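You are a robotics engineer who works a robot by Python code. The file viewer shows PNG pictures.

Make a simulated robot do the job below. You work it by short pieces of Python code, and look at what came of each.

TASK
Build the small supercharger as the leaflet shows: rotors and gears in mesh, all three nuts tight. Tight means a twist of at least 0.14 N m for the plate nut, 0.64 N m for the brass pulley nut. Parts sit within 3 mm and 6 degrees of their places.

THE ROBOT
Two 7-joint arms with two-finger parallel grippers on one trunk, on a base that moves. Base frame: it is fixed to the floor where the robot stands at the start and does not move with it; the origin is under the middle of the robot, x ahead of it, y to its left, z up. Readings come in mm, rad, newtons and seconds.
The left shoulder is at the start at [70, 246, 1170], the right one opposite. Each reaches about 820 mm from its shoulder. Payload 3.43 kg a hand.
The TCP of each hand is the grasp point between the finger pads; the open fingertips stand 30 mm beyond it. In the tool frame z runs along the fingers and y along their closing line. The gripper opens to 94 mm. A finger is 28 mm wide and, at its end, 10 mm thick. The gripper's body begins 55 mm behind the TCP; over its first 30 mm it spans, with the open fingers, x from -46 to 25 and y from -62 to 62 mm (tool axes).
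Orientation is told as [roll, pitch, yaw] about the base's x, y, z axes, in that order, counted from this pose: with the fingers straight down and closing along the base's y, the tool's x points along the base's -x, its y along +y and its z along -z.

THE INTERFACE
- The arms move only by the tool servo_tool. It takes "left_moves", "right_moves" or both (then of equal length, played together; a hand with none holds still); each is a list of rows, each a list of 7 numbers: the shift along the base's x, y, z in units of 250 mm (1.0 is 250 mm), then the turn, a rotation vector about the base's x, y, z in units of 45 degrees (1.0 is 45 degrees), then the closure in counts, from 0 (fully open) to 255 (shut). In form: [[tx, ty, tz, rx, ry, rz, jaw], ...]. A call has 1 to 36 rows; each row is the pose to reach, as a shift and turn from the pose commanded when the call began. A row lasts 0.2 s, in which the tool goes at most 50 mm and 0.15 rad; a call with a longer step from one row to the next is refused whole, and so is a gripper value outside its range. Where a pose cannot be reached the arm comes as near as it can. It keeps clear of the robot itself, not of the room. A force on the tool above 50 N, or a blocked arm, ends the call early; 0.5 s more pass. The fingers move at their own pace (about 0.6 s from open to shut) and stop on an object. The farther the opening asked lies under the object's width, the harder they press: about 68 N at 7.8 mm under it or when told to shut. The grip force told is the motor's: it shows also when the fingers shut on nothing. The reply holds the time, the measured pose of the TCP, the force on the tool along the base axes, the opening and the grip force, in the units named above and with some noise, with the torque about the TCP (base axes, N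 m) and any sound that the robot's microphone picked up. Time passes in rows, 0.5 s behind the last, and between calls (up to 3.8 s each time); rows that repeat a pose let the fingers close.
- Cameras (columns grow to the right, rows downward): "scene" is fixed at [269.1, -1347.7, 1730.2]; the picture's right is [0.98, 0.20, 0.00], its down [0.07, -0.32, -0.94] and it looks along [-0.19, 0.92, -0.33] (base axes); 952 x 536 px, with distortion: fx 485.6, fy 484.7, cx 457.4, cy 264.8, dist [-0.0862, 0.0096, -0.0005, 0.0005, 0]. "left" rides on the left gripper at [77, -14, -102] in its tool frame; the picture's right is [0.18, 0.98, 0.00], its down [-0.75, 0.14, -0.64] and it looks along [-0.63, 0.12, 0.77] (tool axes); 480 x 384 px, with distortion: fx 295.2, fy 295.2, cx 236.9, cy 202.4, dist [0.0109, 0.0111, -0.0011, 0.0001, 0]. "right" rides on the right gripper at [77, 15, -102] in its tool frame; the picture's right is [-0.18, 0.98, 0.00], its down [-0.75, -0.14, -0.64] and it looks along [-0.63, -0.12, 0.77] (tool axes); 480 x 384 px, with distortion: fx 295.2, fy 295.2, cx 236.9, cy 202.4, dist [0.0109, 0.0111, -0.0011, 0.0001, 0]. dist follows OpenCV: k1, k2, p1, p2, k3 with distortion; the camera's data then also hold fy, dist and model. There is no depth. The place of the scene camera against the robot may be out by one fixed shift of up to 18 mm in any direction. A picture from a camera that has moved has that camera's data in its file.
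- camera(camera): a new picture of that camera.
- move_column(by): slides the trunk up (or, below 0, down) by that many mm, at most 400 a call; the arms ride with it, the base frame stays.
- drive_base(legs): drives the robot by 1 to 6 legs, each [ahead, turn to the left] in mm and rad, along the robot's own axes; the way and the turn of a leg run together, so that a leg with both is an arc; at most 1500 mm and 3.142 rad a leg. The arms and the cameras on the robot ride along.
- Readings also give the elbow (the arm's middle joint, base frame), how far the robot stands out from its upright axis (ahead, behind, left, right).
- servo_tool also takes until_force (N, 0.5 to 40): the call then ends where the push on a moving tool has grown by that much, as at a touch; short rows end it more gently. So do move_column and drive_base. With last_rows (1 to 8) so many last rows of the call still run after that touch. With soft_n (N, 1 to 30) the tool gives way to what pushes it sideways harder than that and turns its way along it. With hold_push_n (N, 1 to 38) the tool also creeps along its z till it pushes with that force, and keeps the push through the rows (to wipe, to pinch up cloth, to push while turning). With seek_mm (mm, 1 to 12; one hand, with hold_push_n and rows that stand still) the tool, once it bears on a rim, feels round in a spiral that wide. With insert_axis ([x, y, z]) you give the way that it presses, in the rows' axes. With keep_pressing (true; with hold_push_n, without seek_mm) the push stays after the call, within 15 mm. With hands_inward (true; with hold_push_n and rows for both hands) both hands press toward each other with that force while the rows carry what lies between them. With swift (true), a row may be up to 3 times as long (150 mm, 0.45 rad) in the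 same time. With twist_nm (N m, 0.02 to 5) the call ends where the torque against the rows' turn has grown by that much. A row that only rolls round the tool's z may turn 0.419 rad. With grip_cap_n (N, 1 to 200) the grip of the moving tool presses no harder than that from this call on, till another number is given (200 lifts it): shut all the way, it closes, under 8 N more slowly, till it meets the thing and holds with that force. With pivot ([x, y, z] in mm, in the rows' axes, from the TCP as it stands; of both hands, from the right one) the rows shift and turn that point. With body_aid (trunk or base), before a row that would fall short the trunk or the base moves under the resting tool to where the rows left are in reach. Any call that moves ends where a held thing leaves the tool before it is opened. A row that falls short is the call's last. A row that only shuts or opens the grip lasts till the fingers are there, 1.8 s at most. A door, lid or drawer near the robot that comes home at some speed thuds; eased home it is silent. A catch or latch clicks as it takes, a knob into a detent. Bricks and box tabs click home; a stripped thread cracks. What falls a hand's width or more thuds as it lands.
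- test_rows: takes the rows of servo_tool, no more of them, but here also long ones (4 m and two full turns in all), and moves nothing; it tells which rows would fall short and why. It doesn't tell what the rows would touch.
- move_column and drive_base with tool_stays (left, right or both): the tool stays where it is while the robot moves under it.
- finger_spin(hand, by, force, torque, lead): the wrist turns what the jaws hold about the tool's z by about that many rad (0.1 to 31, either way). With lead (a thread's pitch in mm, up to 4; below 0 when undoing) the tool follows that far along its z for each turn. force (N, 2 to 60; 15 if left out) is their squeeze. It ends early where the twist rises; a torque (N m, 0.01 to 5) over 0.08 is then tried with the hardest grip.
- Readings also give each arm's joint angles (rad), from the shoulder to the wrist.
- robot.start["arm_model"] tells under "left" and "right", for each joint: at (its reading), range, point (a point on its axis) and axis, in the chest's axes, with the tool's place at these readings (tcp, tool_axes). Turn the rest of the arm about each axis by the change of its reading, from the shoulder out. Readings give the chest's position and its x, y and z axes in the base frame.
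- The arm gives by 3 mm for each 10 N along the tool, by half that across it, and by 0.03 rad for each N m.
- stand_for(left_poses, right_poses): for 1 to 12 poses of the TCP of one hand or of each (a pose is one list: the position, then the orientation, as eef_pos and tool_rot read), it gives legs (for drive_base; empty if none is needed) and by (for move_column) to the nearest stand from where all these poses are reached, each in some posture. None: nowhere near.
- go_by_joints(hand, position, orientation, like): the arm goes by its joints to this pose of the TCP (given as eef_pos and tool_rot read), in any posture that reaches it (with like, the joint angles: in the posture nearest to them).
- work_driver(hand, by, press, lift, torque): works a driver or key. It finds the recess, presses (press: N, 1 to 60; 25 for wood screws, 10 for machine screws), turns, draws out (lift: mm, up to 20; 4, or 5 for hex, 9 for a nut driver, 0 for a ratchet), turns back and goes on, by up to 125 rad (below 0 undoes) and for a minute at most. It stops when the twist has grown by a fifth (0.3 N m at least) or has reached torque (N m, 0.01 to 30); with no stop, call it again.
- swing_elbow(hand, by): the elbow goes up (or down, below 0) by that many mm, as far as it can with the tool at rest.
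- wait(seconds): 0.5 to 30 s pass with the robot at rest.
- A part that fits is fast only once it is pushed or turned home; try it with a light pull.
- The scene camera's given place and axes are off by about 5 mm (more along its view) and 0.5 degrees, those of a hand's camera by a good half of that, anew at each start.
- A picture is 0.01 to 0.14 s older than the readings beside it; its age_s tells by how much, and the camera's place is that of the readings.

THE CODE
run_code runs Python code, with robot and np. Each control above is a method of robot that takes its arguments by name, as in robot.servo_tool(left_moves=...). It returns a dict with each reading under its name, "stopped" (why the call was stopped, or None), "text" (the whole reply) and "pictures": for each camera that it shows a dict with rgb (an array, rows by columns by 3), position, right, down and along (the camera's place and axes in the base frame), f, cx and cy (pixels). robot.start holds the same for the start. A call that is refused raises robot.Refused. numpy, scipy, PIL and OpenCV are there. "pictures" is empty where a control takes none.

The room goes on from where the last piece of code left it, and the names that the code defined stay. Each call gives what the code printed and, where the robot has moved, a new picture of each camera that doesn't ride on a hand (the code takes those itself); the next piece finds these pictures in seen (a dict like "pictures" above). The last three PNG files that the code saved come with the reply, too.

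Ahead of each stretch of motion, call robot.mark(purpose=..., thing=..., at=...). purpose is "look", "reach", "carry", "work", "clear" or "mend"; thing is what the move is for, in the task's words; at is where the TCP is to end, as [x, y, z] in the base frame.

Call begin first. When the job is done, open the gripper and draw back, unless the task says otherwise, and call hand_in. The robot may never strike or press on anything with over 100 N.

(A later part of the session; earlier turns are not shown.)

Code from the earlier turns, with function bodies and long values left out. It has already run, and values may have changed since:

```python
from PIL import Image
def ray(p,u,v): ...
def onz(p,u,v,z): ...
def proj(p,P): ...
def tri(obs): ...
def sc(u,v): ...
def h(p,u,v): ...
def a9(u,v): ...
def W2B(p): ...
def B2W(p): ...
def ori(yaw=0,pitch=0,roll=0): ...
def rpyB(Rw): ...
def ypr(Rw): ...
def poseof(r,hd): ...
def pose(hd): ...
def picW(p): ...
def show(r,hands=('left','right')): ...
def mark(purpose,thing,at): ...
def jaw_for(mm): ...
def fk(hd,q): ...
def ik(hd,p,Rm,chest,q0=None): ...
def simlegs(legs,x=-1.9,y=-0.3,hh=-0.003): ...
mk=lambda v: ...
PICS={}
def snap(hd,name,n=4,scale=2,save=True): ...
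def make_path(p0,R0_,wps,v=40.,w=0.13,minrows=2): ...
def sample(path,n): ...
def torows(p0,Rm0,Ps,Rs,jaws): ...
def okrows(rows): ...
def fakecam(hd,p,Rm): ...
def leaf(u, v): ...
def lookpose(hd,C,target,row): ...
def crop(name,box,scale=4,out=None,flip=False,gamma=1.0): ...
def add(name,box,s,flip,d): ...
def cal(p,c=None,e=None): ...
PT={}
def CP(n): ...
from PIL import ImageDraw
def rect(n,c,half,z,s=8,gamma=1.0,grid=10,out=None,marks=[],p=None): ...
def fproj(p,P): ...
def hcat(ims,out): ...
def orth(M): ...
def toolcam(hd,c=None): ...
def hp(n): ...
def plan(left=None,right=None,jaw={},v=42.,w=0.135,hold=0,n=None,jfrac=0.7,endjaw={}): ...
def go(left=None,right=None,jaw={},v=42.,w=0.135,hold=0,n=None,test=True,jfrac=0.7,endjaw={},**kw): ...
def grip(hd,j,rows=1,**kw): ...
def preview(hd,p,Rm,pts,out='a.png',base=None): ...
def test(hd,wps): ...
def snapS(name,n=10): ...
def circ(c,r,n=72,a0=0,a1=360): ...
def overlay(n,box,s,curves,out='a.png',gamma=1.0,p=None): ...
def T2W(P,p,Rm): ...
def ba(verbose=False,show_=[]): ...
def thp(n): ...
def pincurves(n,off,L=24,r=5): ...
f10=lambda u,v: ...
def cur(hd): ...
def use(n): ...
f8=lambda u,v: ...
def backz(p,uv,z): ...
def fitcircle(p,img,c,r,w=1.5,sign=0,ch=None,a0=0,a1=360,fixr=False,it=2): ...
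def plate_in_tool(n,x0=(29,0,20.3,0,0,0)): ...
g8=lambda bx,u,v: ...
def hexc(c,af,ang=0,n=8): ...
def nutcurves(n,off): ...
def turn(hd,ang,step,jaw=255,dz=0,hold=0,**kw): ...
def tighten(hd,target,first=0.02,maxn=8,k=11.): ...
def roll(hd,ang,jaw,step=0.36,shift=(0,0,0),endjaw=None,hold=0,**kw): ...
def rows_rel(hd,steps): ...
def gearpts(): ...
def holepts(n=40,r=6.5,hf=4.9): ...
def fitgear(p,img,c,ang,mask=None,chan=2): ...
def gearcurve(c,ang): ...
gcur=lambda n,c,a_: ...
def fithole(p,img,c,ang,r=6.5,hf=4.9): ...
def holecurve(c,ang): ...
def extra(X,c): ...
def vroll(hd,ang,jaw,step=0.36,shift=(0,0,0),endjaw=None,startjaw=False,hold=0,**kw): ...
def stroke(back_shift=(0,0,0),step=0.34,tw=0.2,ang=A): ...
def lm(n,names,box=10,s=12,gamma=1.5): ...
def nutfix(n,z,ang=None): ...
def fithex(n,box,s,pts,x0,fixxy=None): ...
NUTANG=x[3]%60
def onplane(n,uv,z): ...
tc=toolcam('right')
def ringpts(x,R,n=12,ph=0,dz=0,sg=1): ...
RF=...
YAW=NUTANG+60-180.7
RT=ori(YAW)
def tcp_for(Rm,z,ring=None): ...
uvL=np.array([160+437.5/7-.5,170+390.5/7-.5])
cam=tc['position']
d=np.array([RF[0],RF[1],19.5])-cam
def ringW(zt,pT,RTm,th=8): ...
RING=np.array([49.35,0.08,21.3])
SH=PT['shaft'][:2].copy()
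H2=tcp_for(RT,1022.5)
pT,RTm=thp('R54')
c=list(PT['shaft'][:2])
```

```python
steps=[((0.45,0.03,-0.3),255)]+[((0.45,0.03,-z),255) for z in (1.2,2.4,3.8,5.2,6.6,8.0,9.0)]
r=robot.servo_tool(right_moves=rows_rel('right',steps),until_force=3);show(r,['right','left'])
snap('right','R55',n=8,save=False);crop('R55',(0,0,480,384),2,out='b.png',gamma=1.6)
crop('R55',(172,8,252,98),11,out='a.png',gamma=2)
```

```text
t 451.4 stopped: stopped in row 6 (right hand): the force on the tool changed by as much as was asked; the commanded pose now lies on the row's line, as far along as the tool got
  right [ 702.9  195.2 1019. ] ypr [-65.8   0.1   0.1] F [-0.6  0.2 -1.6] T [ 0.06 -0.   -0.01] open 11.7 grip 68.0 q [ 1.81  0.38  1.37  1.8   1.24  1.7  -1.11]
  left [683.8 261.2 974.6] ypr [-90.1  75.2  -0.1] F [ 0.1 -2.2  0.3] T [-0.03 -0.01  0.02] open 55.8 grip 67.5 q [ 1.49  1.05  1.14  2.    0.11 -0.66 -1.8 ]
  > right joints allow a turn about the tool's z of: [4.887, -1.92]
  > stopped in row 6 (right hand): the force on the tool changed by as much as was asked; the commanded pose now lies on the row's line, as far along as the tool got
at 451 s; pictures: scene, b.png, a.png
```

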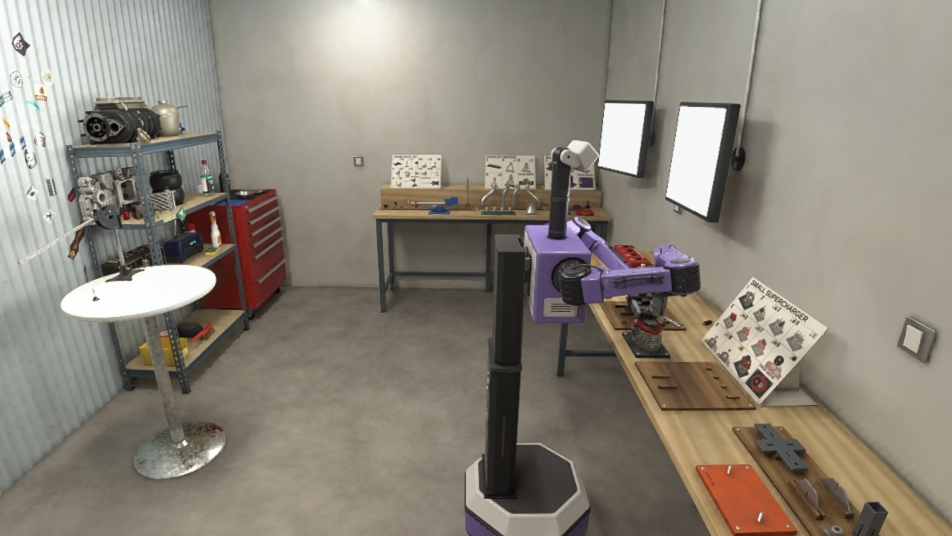

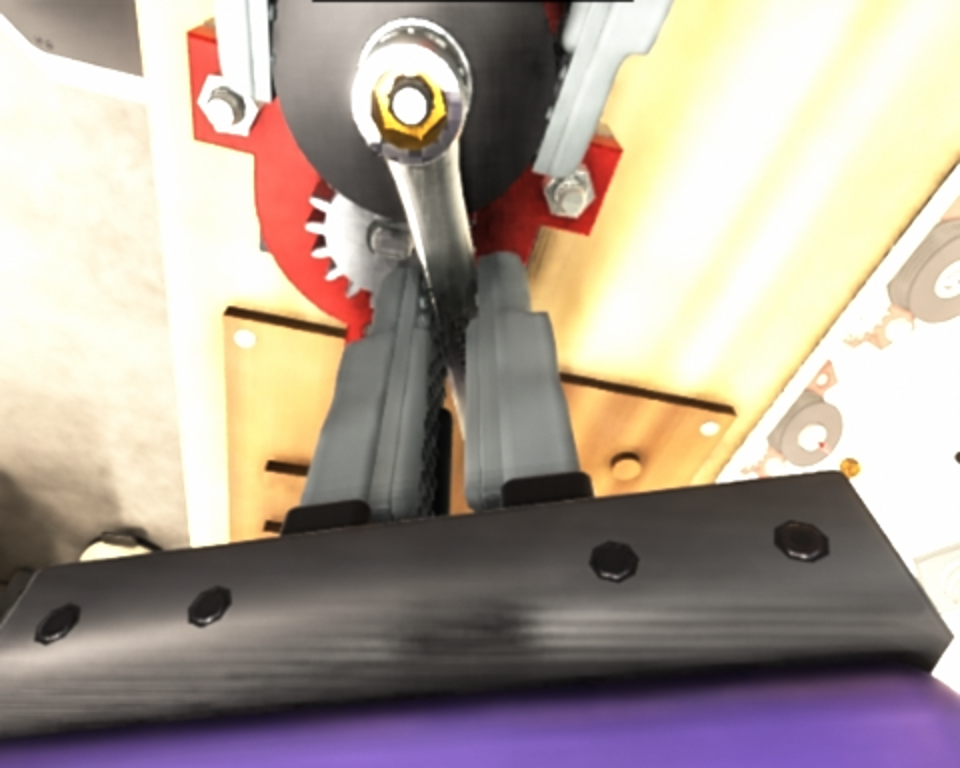

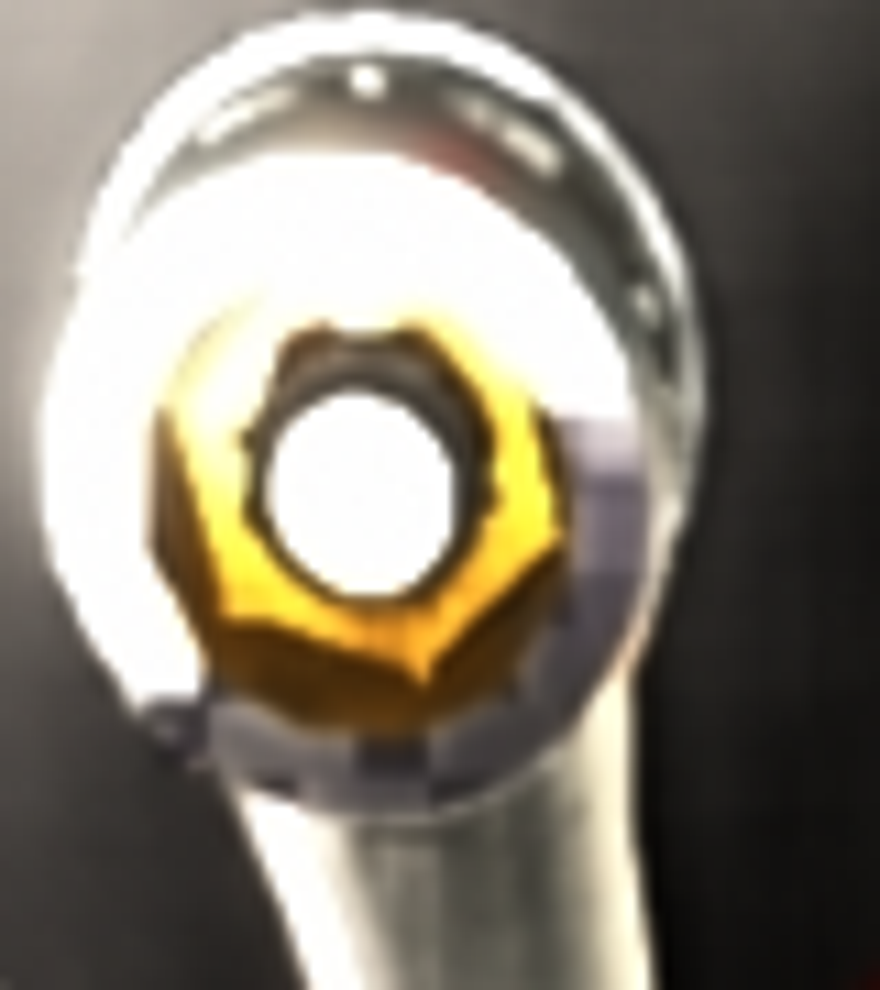

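```python
steps=[((0,0,-z),255) for z in (0.8,1.6,2.4,3.2,4.0,4.4)]
r=robot.servo_tool(right_moves=rows_rel('right',steps),until_force=7);show(r,['right','left'])
snap('right','R56',n=8,save=False);crop('R56',(0,0,480,384),2,out='b.png',gamma=1.6)
crop('R56',(172,8,252,98),11,out='a.png',gamma=2)
```

```text
t 452.8 stopped: None
  right [ 703.3  194.4 1015.5] ypr [-65.8   0.1   0.2] F [-0.2 -0.4 -1. ] T [ 0.03 -0.01  0.02] open 11.7 grip 68.4 q [ 1.8   0.38  1.37  1.81  1.24  1.69 -1.1 ]
  left [683.8 261.2 974.6] ypr [-90.1  75.2  -0.1] F [ 0.2 -3.2  0.4] T [-0.    0.04 -0.02] open 55.8 grip 67.1 q [ 1.49  1.05  1.14  2.    0.11 -0.66 -1.8 ]
  > right joints allow a turn about the tool's z of: [4.887, -1.92]
at 453 s; pictures: scene, b.png, a.png
```

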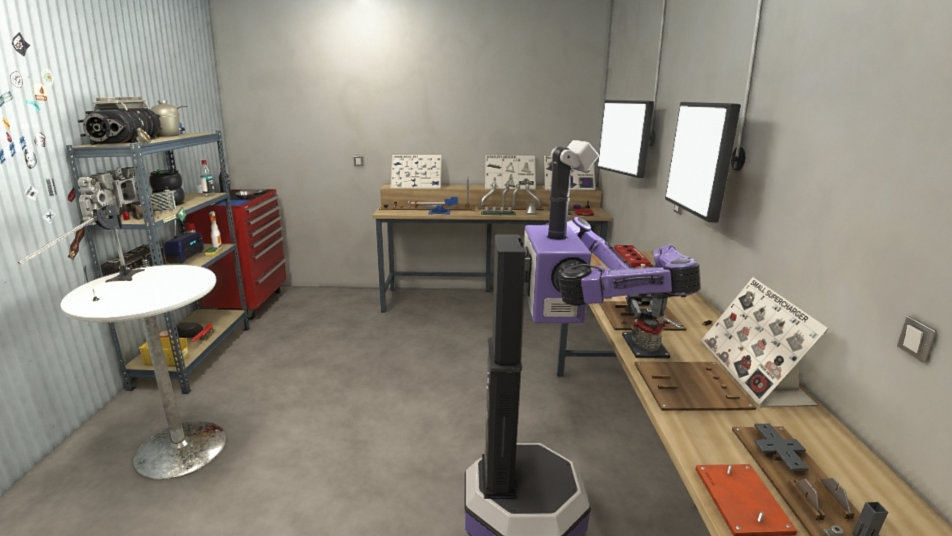

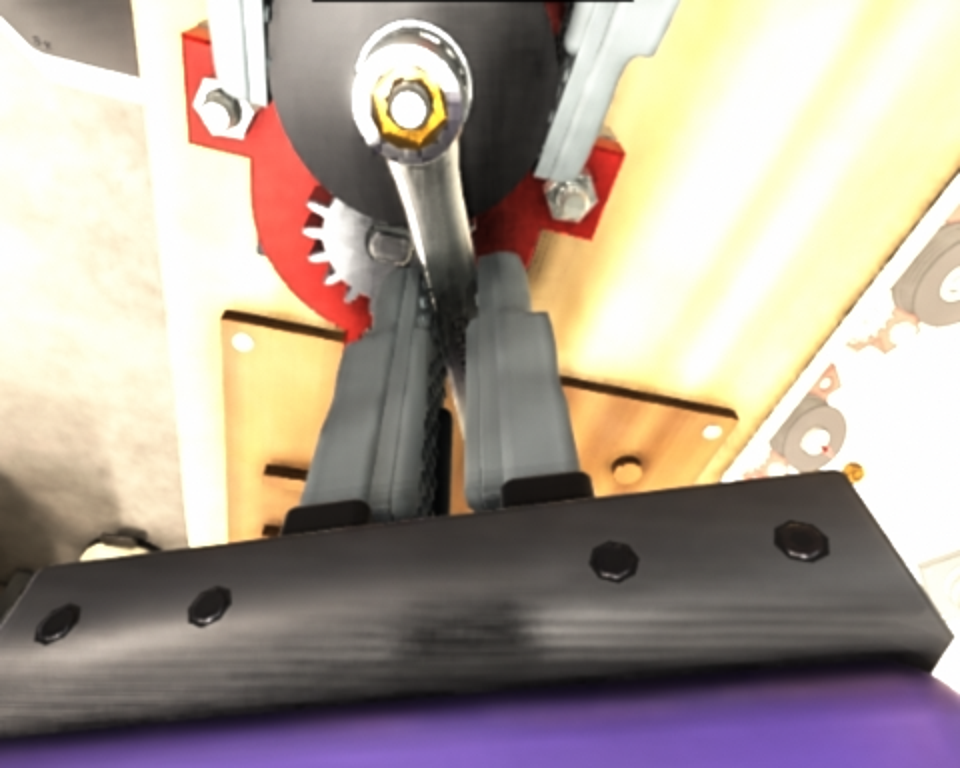

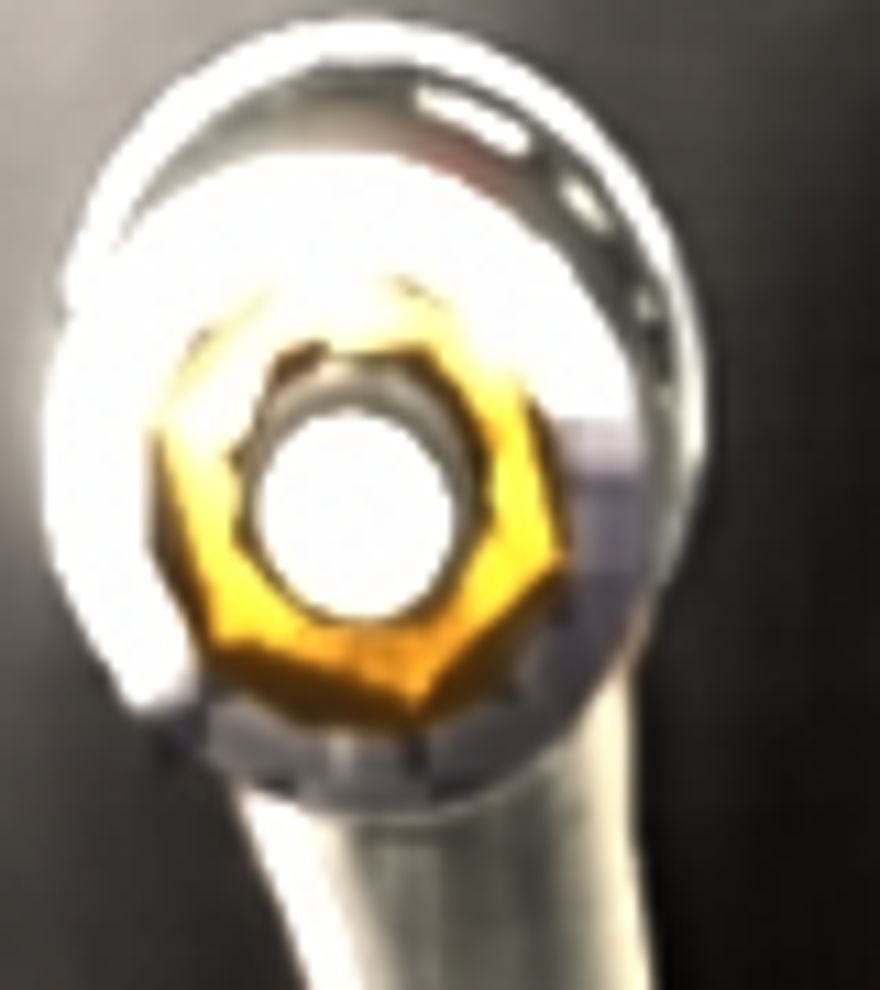

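```python
def axis_torque(r):
    out={}
    for hd in('right','left'):
        p,Rm=poseof(r,hd);F=B2W(np.array(r[hd+'_ft_force'],float)) if hd+'_ft_force' in r else None
        T=B2W(np.array(r[hd+'_ft_torque'],float));d_=(p[:2]-SH)/1000
        out[hd]=round(float(T[2]+d_[0]*F[1]-d_[1]*F[0]),3)
    return out
print([k for k in r if 'right' in k])
def swing(ang,step=0.03,hold=3,**kw):
    p,Rm=pose('right');piv=W2B(Rm@np.array([RING[0],RING[1],26.]))
    n=int(np.ceil(abs(ang)/step))
    rows=[[0,0,0,0,0,float(-ang*(k+1)/n/(np.pi/4)),255.] for k in range(n)]
    r=robot.servo_tool(right_moves=rows+[rows[-1]]*hold,pivot=[float(x) for x in piv],**kw);show(r,['right','left']);print(axis_torque(r));return r
print(B2W(np.zeros(3)),axis_torque(r))
```

```text
['right_eef_pos', 'right_tool_rot', 'right_wrist_force', 'right_ft_torque', 'right_opening', 'right_gripper_force', 'right_joint angles', 'right_elbow', "right joints allow a turn about the tool's z of"]
Traceback (most recent call last):
  File "code141", line 14, in <module>
    print(B2W(np.zeros(3)),axis_torque(r))
                           ~~~~~~~~~~~^^^
  File "code141", line 6, in axis_torque
    out[hd]=round(float(T[2]+d_[0]*F[1]-d_[1]*F[0]),3)
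                                   ~^^^
TypeError: 'NoneType' object is not subscriptable
at 453 s; pictures: none, as the robot has not moved
```

```python
def axis_torque(r):
    out={}
    for hd in('right','left'):
        p,Rm=poseof(r,hd);F=B2W(np.array(r[hd+'_wrist_force'],float))
        T=B2W(np.array(r[hd+'_ft_torque'],float));d_=(p[:2]-SH)/1000
        out[hd]=round(float(T[2]+d_[0]*F[1]-d_[1]*F[0]),3)
    return out
print(axis_torque(r))
mark('work','brass pulley nut (spanner)',tcp_for(ori(YAW-15),1015))
r=swing(0.12,twist_nm=0.9)
snap('right','R57',n=8,save=False);crop('R57',(172,8,252,98),11,out='a.png',gamma=2)
```

```text
{'right': 0.005, 'left': -0.025}
t 454.3 stopped: None
  right [ 697.3  192.7 1014.8] ypr [-72.6   0.2   0.1] F [ 1.4  0.4 -1.1] T [ 0.06 -0.03  0.08] open 11.7 grip 68.0 q [ 1.8   0.39  1.38  1.83  1.23  1.7  -0.97]
  left [683.7 261.1 974.6] ypr [-90.1  75.2  -0.2] F [ 0.2 -2.8  0.7] T [-0.04 -0.02 -0.06] open 55.8 grip 67.8 q [ 1.49  1.05  1.14  2.    0.11 -0.66 -1.8 ]
  > right joints allow a turn about the tool's z of: [4.712, -2.094]
{'right': 0.151, 'left': -0.066}
at 454 s; pictures: scene, a.png
```

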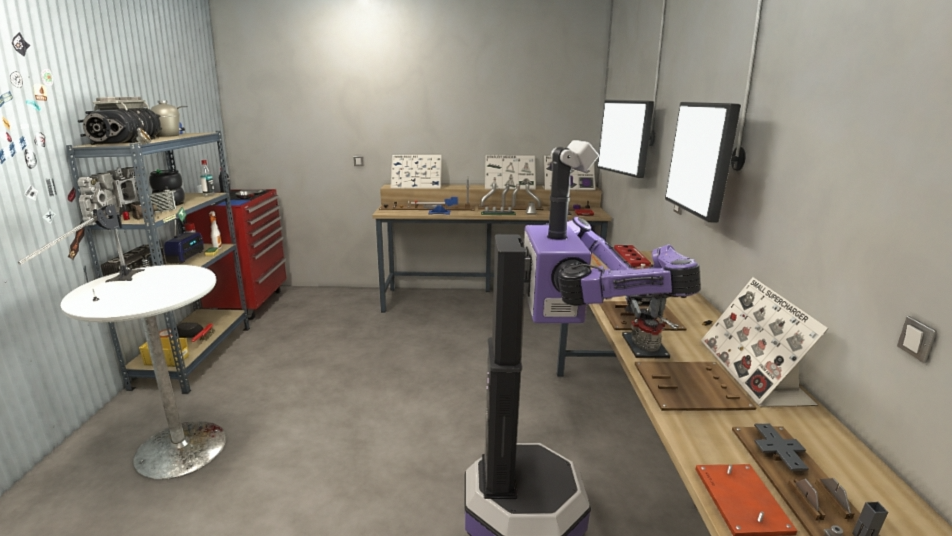

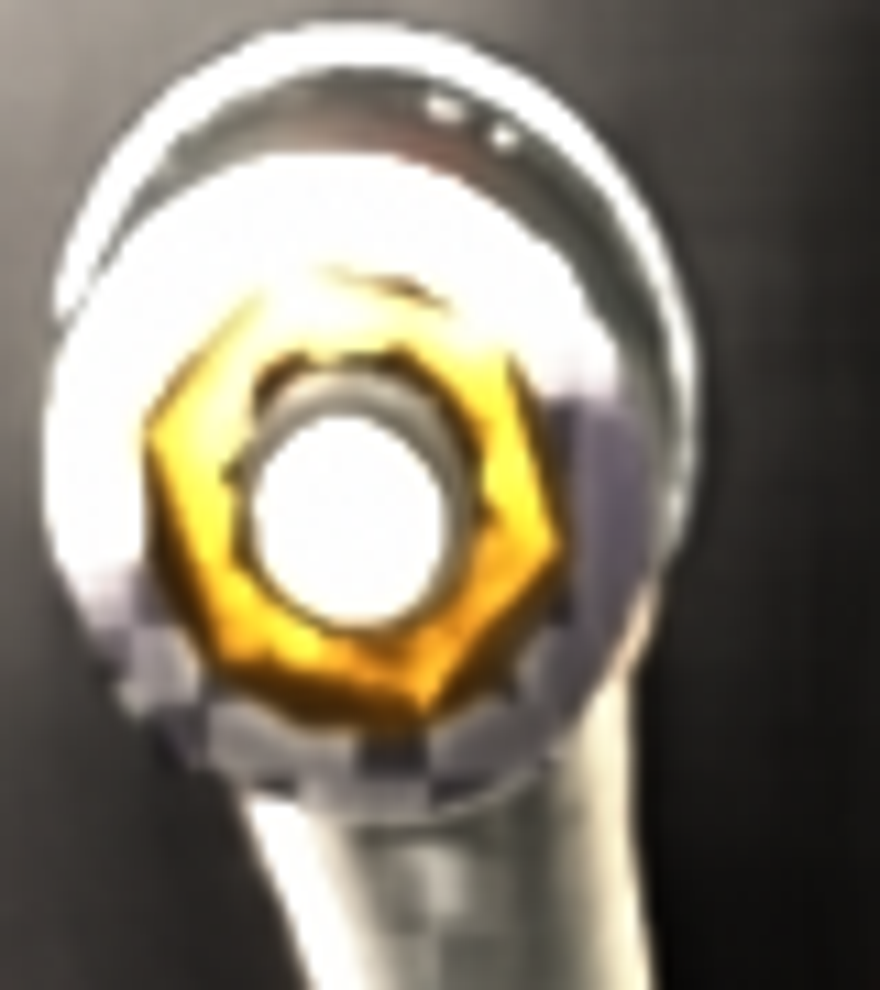

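```python
r=swing(0.09,step=0.025,twist_nm=0.9)
snap('right','R58',n=8,save=False);crop('R58',(172,8,252,98),11,out='a.png',gamma=2)
```

```text
t 455.8 stopped: None
  right [ 693.6  192.3 1014.5] ypr [-77.8   0.1   0.2] F [ 1.6  0.5 -0.8] T [0.2  0.   0.28] open 11.7 grip 68.1 q [ 1.79  0.4   1.38  1.85  1.22  1.7  -0.87]
  left [683.9 261.1 974.6] ypr [-90.7  75.2  -0. ] F [-0.3 -1.8  1. ] T [-0.05 -0.03 -0.38] open 55.8 grip 67.5 q [ 1.5   1.05  1.14  2.    0.11 -0.67 -1.8 ]
  > right joints allow a turn about the tool's z of: [4.712, -2.094]
{'right': 0.363, 'left': -0.375}
at 456 s; pictures: scene, a.png
```

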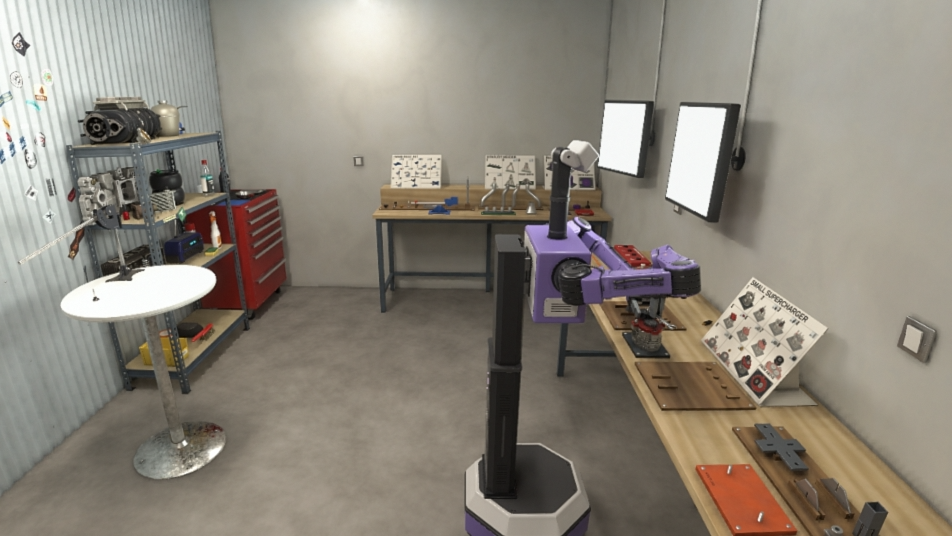

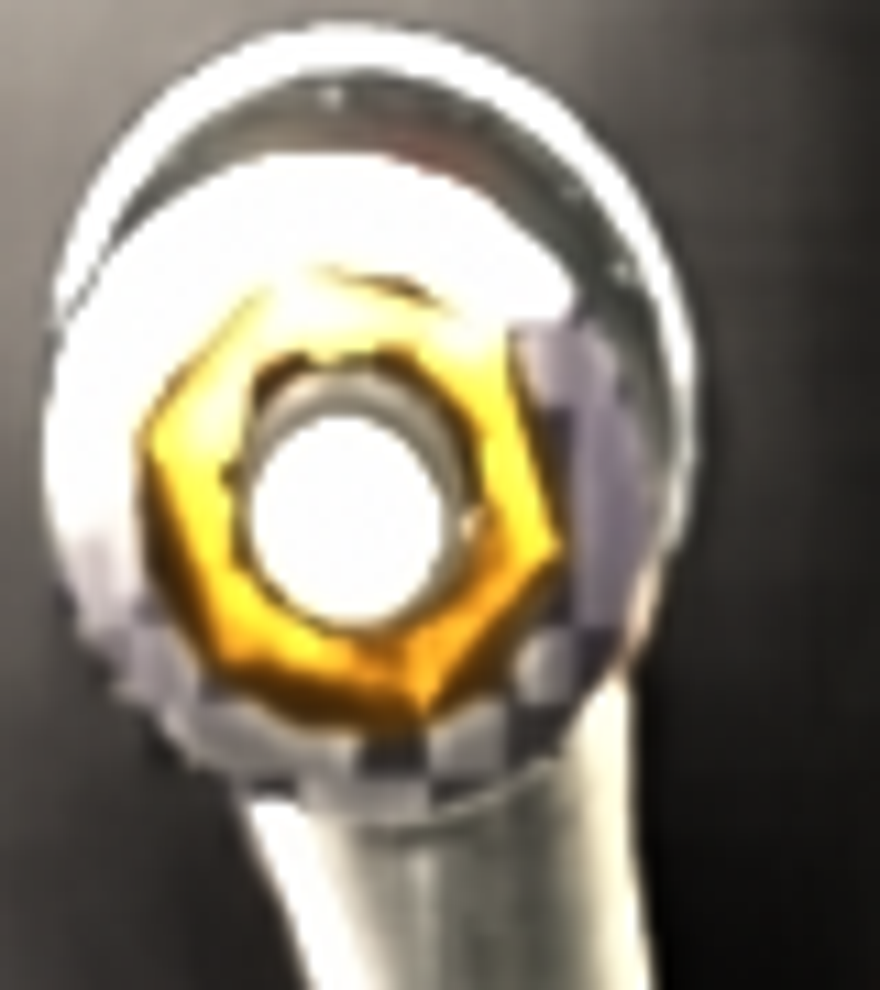

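```python
r=swing(0.14,step=0.028,twist_nm=0.75)
snap('right','R59',n=8,save=False);crop('R59',(172,8,252,98),11,out='a.png',gamma=2);crop('R59',(0,0,480,384),2,out='b.png',gamma=1.6)
```

```text
t 458.3 stopped: None
  right [ 686.7  190.2 1014.6] ypr [-85.   -0.2   0.3] F [ 5.7 -0.3 -1.1] T [ 0.22 -0.01  0.65] open 11.7 grip 68.1 q [ 1.78  0.42  1.39  1.88  1.2   1.71 -0.72]
  left [684.  260.9 974.6] ypr [-92.3  75.1   0.6] F [ 0.  -2.8  2.5] T [-0.04 -0.1  -0.87] open 55.8 grip 67.9 q [ 1.5   1.04  1.14  1.99  0.11 -0.69 -1.79]
  > right joints allow a turn about the tool's z of: [4.538, -2.269]
{'right': 0.935, 'left': -0.873}
at 458 s; pictures: scene, a.png, b.png
```

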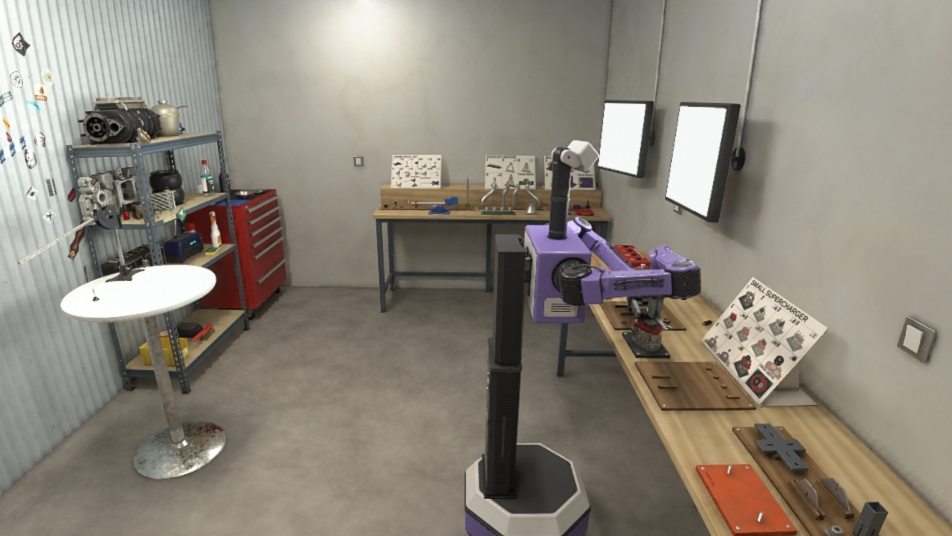

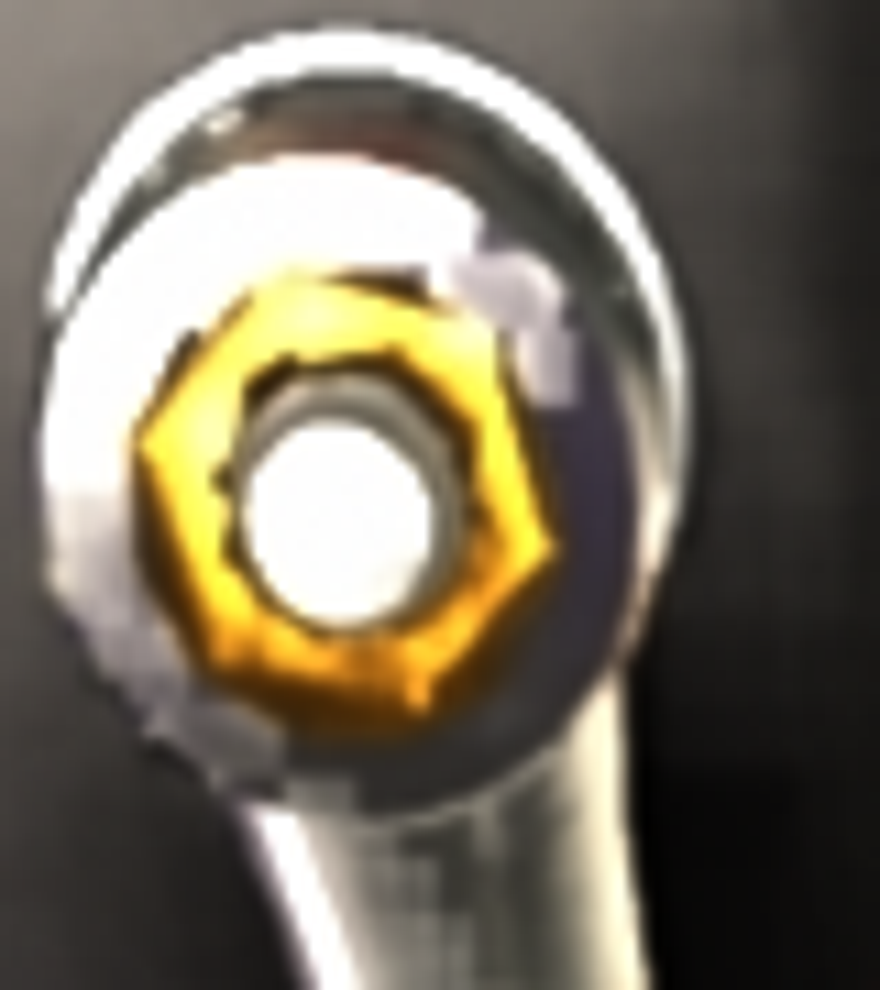

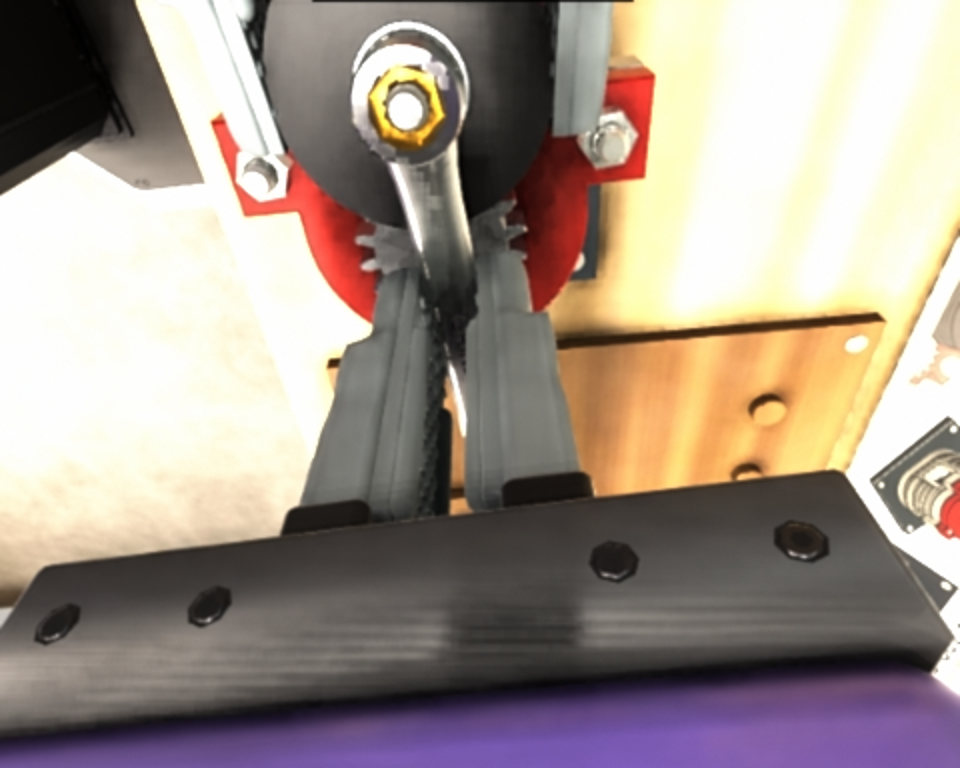

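```python
mark('clear','brass pulley nut (spanner)',tcp_for(ori(-74),1040))
r=swing(-0.19,step=0.045,hold=2)
snap('right','R60',n=8,save=False);crop('R60',(172,8,252,98),11,out='a.png',gamma=2);crop('R60',(0,0,480,384),2,out='b.png',gamma=1.6)
```

```text
t 459.8 stopped: None
  right [ 695.5  192.7 1015.5] ypr [-75.3   0.2   0.2] F [ 1.6 -1.  -0.1] T [ 0.03 -0.02  0.  ] open 11.7 grip 68.0 q [ 1.8   0.4   1.38  1.84  1.23  1.7  -0.92]
  left [683.8 261.2 974.6] ypr [-90.3  75.1   0. ] F [-0.1 -1.5  1. ] T [-0.02  0.01 -0.13] open 55.8 grip 68.5 q [ 1.49  1.05  1.14  2.    0.11 -0.66 -1.8 ]
  > right joints allow a turn about the tool's z of: [4.712, -2.094]
{'right': 0.061, 'left': -0.13}
at 460 s; pictures: scene, a.png, b.png
```

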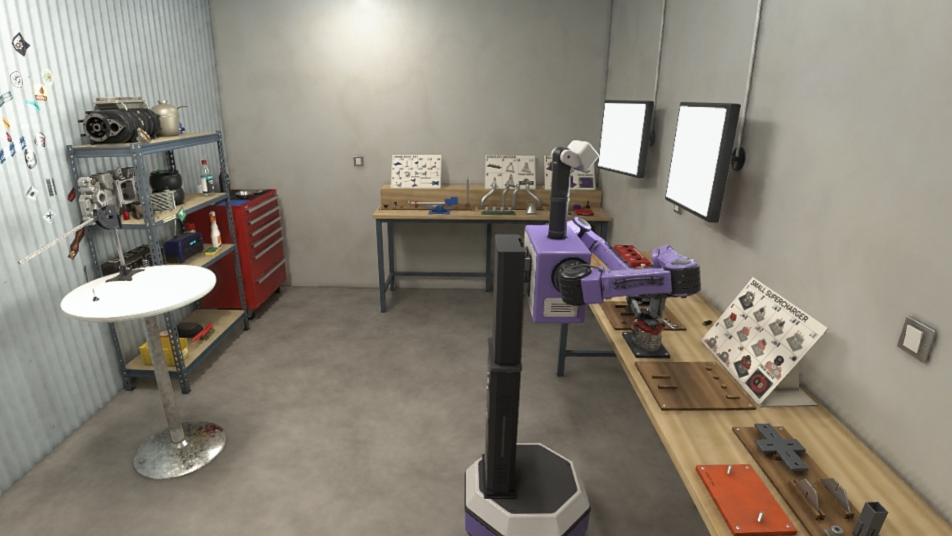

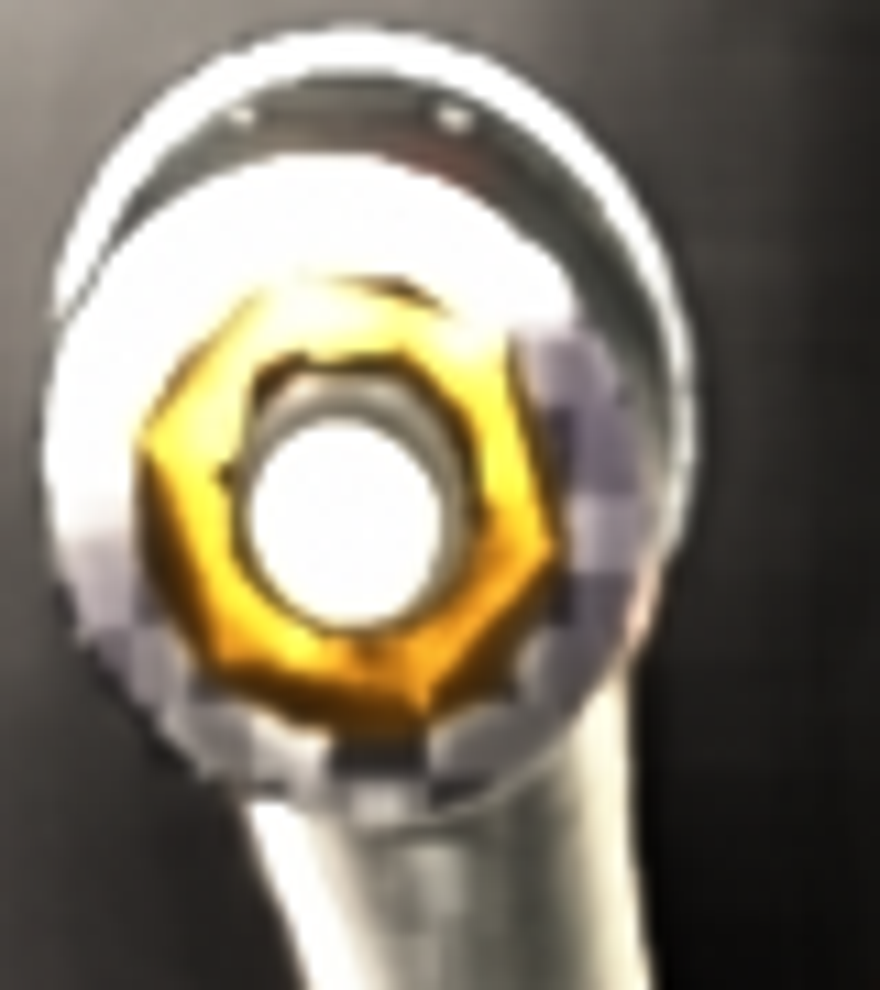

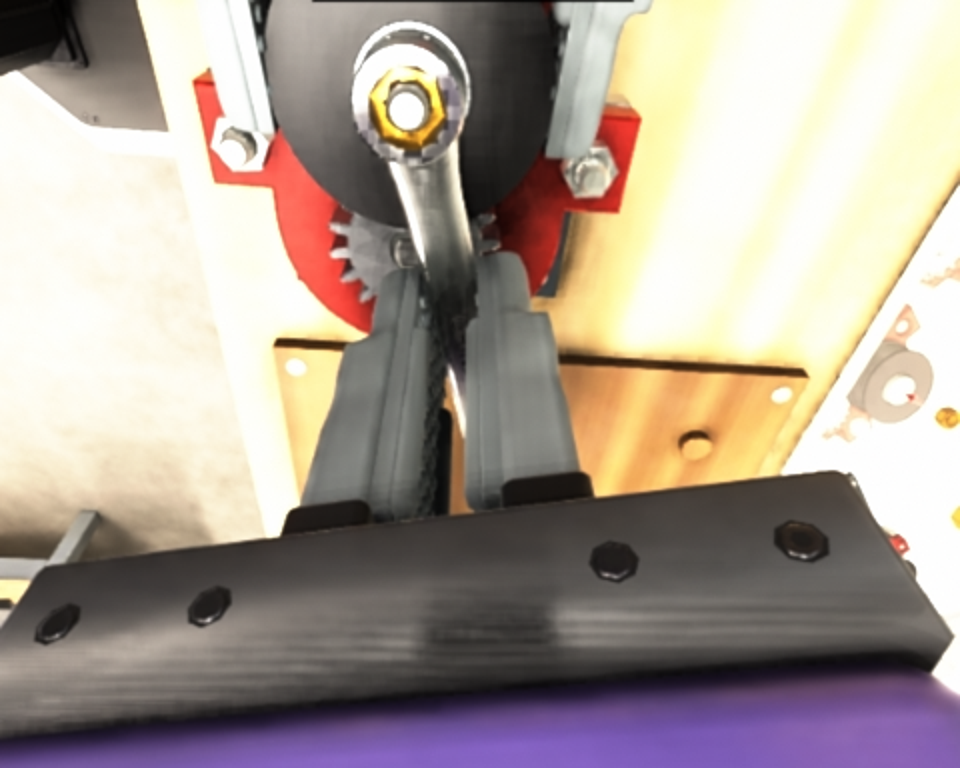

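```python
add('R56',(0,0),2,False,dict(rbNL=(242,342),rbFL=(712,432),studN=(218,109),studF=(572,204),shaft=(408,109)))
add('R59',(0,0),2,False,dict(rbFL=(857,344),studN=(257,183),studF=(612,145),shaft=(404,110)))
add('R60',(0,0),2,False,dict(rbNL=(295,367),rbFL=(781,395),studN=(233,152),studF=(594,181),shaft=(406,110)))
ba(False,[])
g2=PT['shaft2'][:2]
ims=[rect(n,(683,196),(32,30),959.6,s=6,gamma=1.2,grid=0,marks=[(g2[0],g2[1],24)]) for n in ('R50','R56','R59','R60')]
for im in ims:
    d_=ImageDraw.Draw(im)
    for k in range(0,360,10):
        t=np.radians(k);x0,y0=(196+30-g2[1])*6,(683+32-g2[0])*6
        d_.line([(x0-24*6*np.sin(t),y0-24*6*np.cos(t)),(x0-28*6*np.sin(t),y0-28*6*np.cos(t))],fill=(0,255,0) if k%20 else (0,255,255))
hcat(ims,'a.png')
```

```text
misfit L4 {'studN': [1.0, -0.3]}
misfit L5 {'flR': [1.2, -0.2]}
misfit L27 {'ring': [0.1, 0.9]}
misfit L29 {'studN': [0.7, -1.6]}
misfit R9 {'shaft2': [-1.0, 0.0]}
misfit L44 {'studN': [-0.8, 0.9]}
misfit R45 {'shaft2': [-1.1, -0.3]}
misfit R47 {'shaft2': [-0.4, -1.2], 'studN': [0.2, 1.2]}
misfit R50 {'lbNR': [-1.4, 0.1]}
misfit R53 {'studF': [0.8, 1.3]}
misfit R54 {'studN': [0.1, 0.9]}
misfit R56 {'studN': [-0.5, 2.8]}
at 460 s; pictures: a.png
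```

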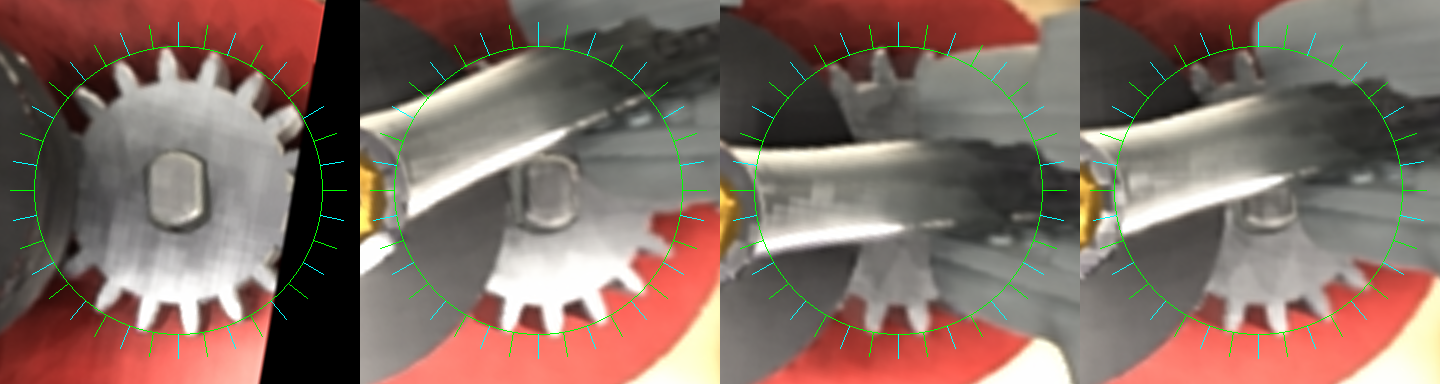

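```python
snap('left','L49',n=8,save=False)
ims=[overlay(n,(170,105,310,175),7,[],out=None,gamma=0.55) for n in ('L46','L48','L49')]
W_=Image.new('RGB',(ims[0].width,ims[0].height*3))
for i,im in enumerate(ims): W_.paste(im,(0,i*im.height))
W_.save('a.png')
def hexang(n,pts,z=991.5):
    P=np.array([onplane(n,np.array([172+(u+.5)/11-.5,8+(v+.5)/11-.5]),z) for u,v in pts])
    out=[]
    for i in range(len(P)):
        for j in range(i+1,len(P)):
            e=P[j]-P[i];L_=np.hypot(*e[:2]);a=np.degrees(np.arctan2(e[1],e[0]))
            out.append((round(L_,1),round((a-(30 if 11<L_<14 else 0))%60,1)))
    return out
print('R54',hexang('R54',[(188,368),(255,580),(437,650),(577,512)]))
print('R56',hexang('R56',[(160,430),(218,640),(415,712),(567,556)]))
print('R59',hexang('R59',[(135,450),(220,668),(422,712),(558,547)]))
print('R60',hexang('R60',[(142,442),(225,660),(428,710),(555,545)]))
```

```text
R54 [(np.float64(7.2), np.float64(57.8)), (np.float64(12.6), np.float64(55.4)), (np.float64(14.5), np.float64(55.1)), (np.float64(7.1), np.float64(53.7)), (np.float64(12.3), np.float64(54.7)), (np.float64(7.2), np.float64(55.1))]
R56 [(np.float64(6.8), np.float64(54.9)), (np.float64(12.3), np.float64(55.7)), (np.float64(14.4), np.float64(57.9)), (np.float64(7.3), np.float64(54.4)), (np.float64(12.8), np.float64(56.3)), (np.float64(7.7), np.float64(56.4))]
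R59 [(np.float64(7.3), np.float64(42.0)), (np.float64(12.6), np.float64(42.2)), (np.float64(14.7), np.float64(42.6)), (np.float64(7.3), np.float64(42.7)), (np.float64(12.8), np.float64(42.5)), (np.float64(7.4), np.float64(41.6))]
R60 [(np.float64(7.3), np.float64(51.4)), (np.float64(12.6), np.float64(51.3)), (np.float64(14.3), np.float64(51.5)), (np.float64(7.3), np.float64(51.1)), (np.float64(12.4), np.float64(52.0)), (np.float64(7.2), np.float64(53.4))]
at 460 s; pictures: a.png
```

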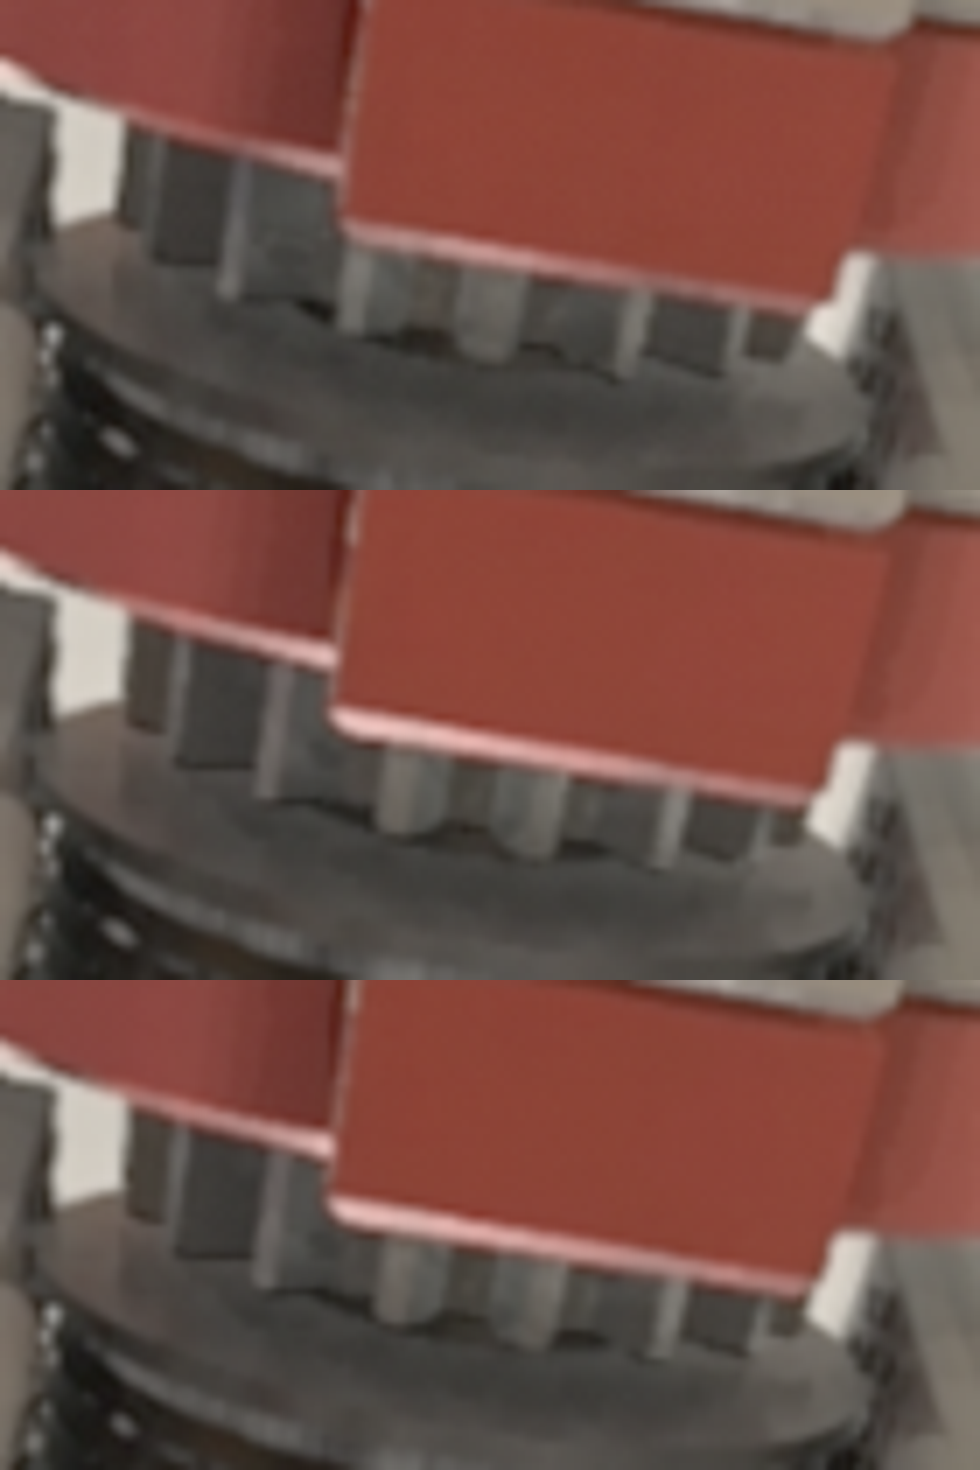

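```python
p,Rm=pose('right');piv=[float(x) for x in W2B(Rm@np.array([RING[0],RING[1],26.]))]
a_=0.045/(np.pi/4)
rows=[[0,0,0,0,0,a_*.6,255.],[0,0,0.5/250,0,0,a_,255.]]+[[0,0,z/250,0,0,a_,255.] for z in (2,4.5,7.5,11.5,16,20.5,24)]
r=robot.servo_tool(right_moves=rows,pivot=piv,until_force=9);show(r,['right','left'])
snap('right','R61',n=8,save=False);crop('R61',(0,0,480,384),2,out='b.png',gamma=1.6)
snap('left','L50',n=8,save=False)
for n in ('R45','R46','R50'):
    c_,a_,s_=fitgear(CP(n),PICS[n]['f32'],np.r_[g2,959.6],4,mask=lambda Q:np.abs(Q[:,0])>12);print(n,c_.round(1),round(a_,1),round(s_))
hcat([rect(n,(683,196),(32,30),959.6,s=6,gamma=1.2,grid=0,marks=[(g2[0],g2[1],24)]) for n in ('R45','R46','R50')],'a.png')
```

```text
t 462.1 stopped: None
  right [ 696.3  192.4 1037.5] ypr [-72.7  -0.    0.2] F [ 0.3 -0.5 -0.9] T [0.08 0.02 0.02] open 11.7 grip 67.9 q [ 1.84  0.4   1.4   1.83  1.26  1.73 -0.99]
  left [683.8 261.2 974.6] ypr [-90.2  75.2  -0.1] F [-0.4 -2.1  0.1] T [-0.02 -0.06 -0.06] open 55.8 grip 68.4 q [ 1.49  1.05  1.14  2.    0.11 -0.66 -1.8 ]
  > right joints allow a turn about the tool's z of: [4.712, -1.92]
R45 [683.1 195.6 959.6] 0.1 104
R46 [683.  195.8 959.6] 0.2 107
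R50 [683.1 196.2 959.6] 5.2 114
at 462 s; pictures: scene, b.png, a.png
```

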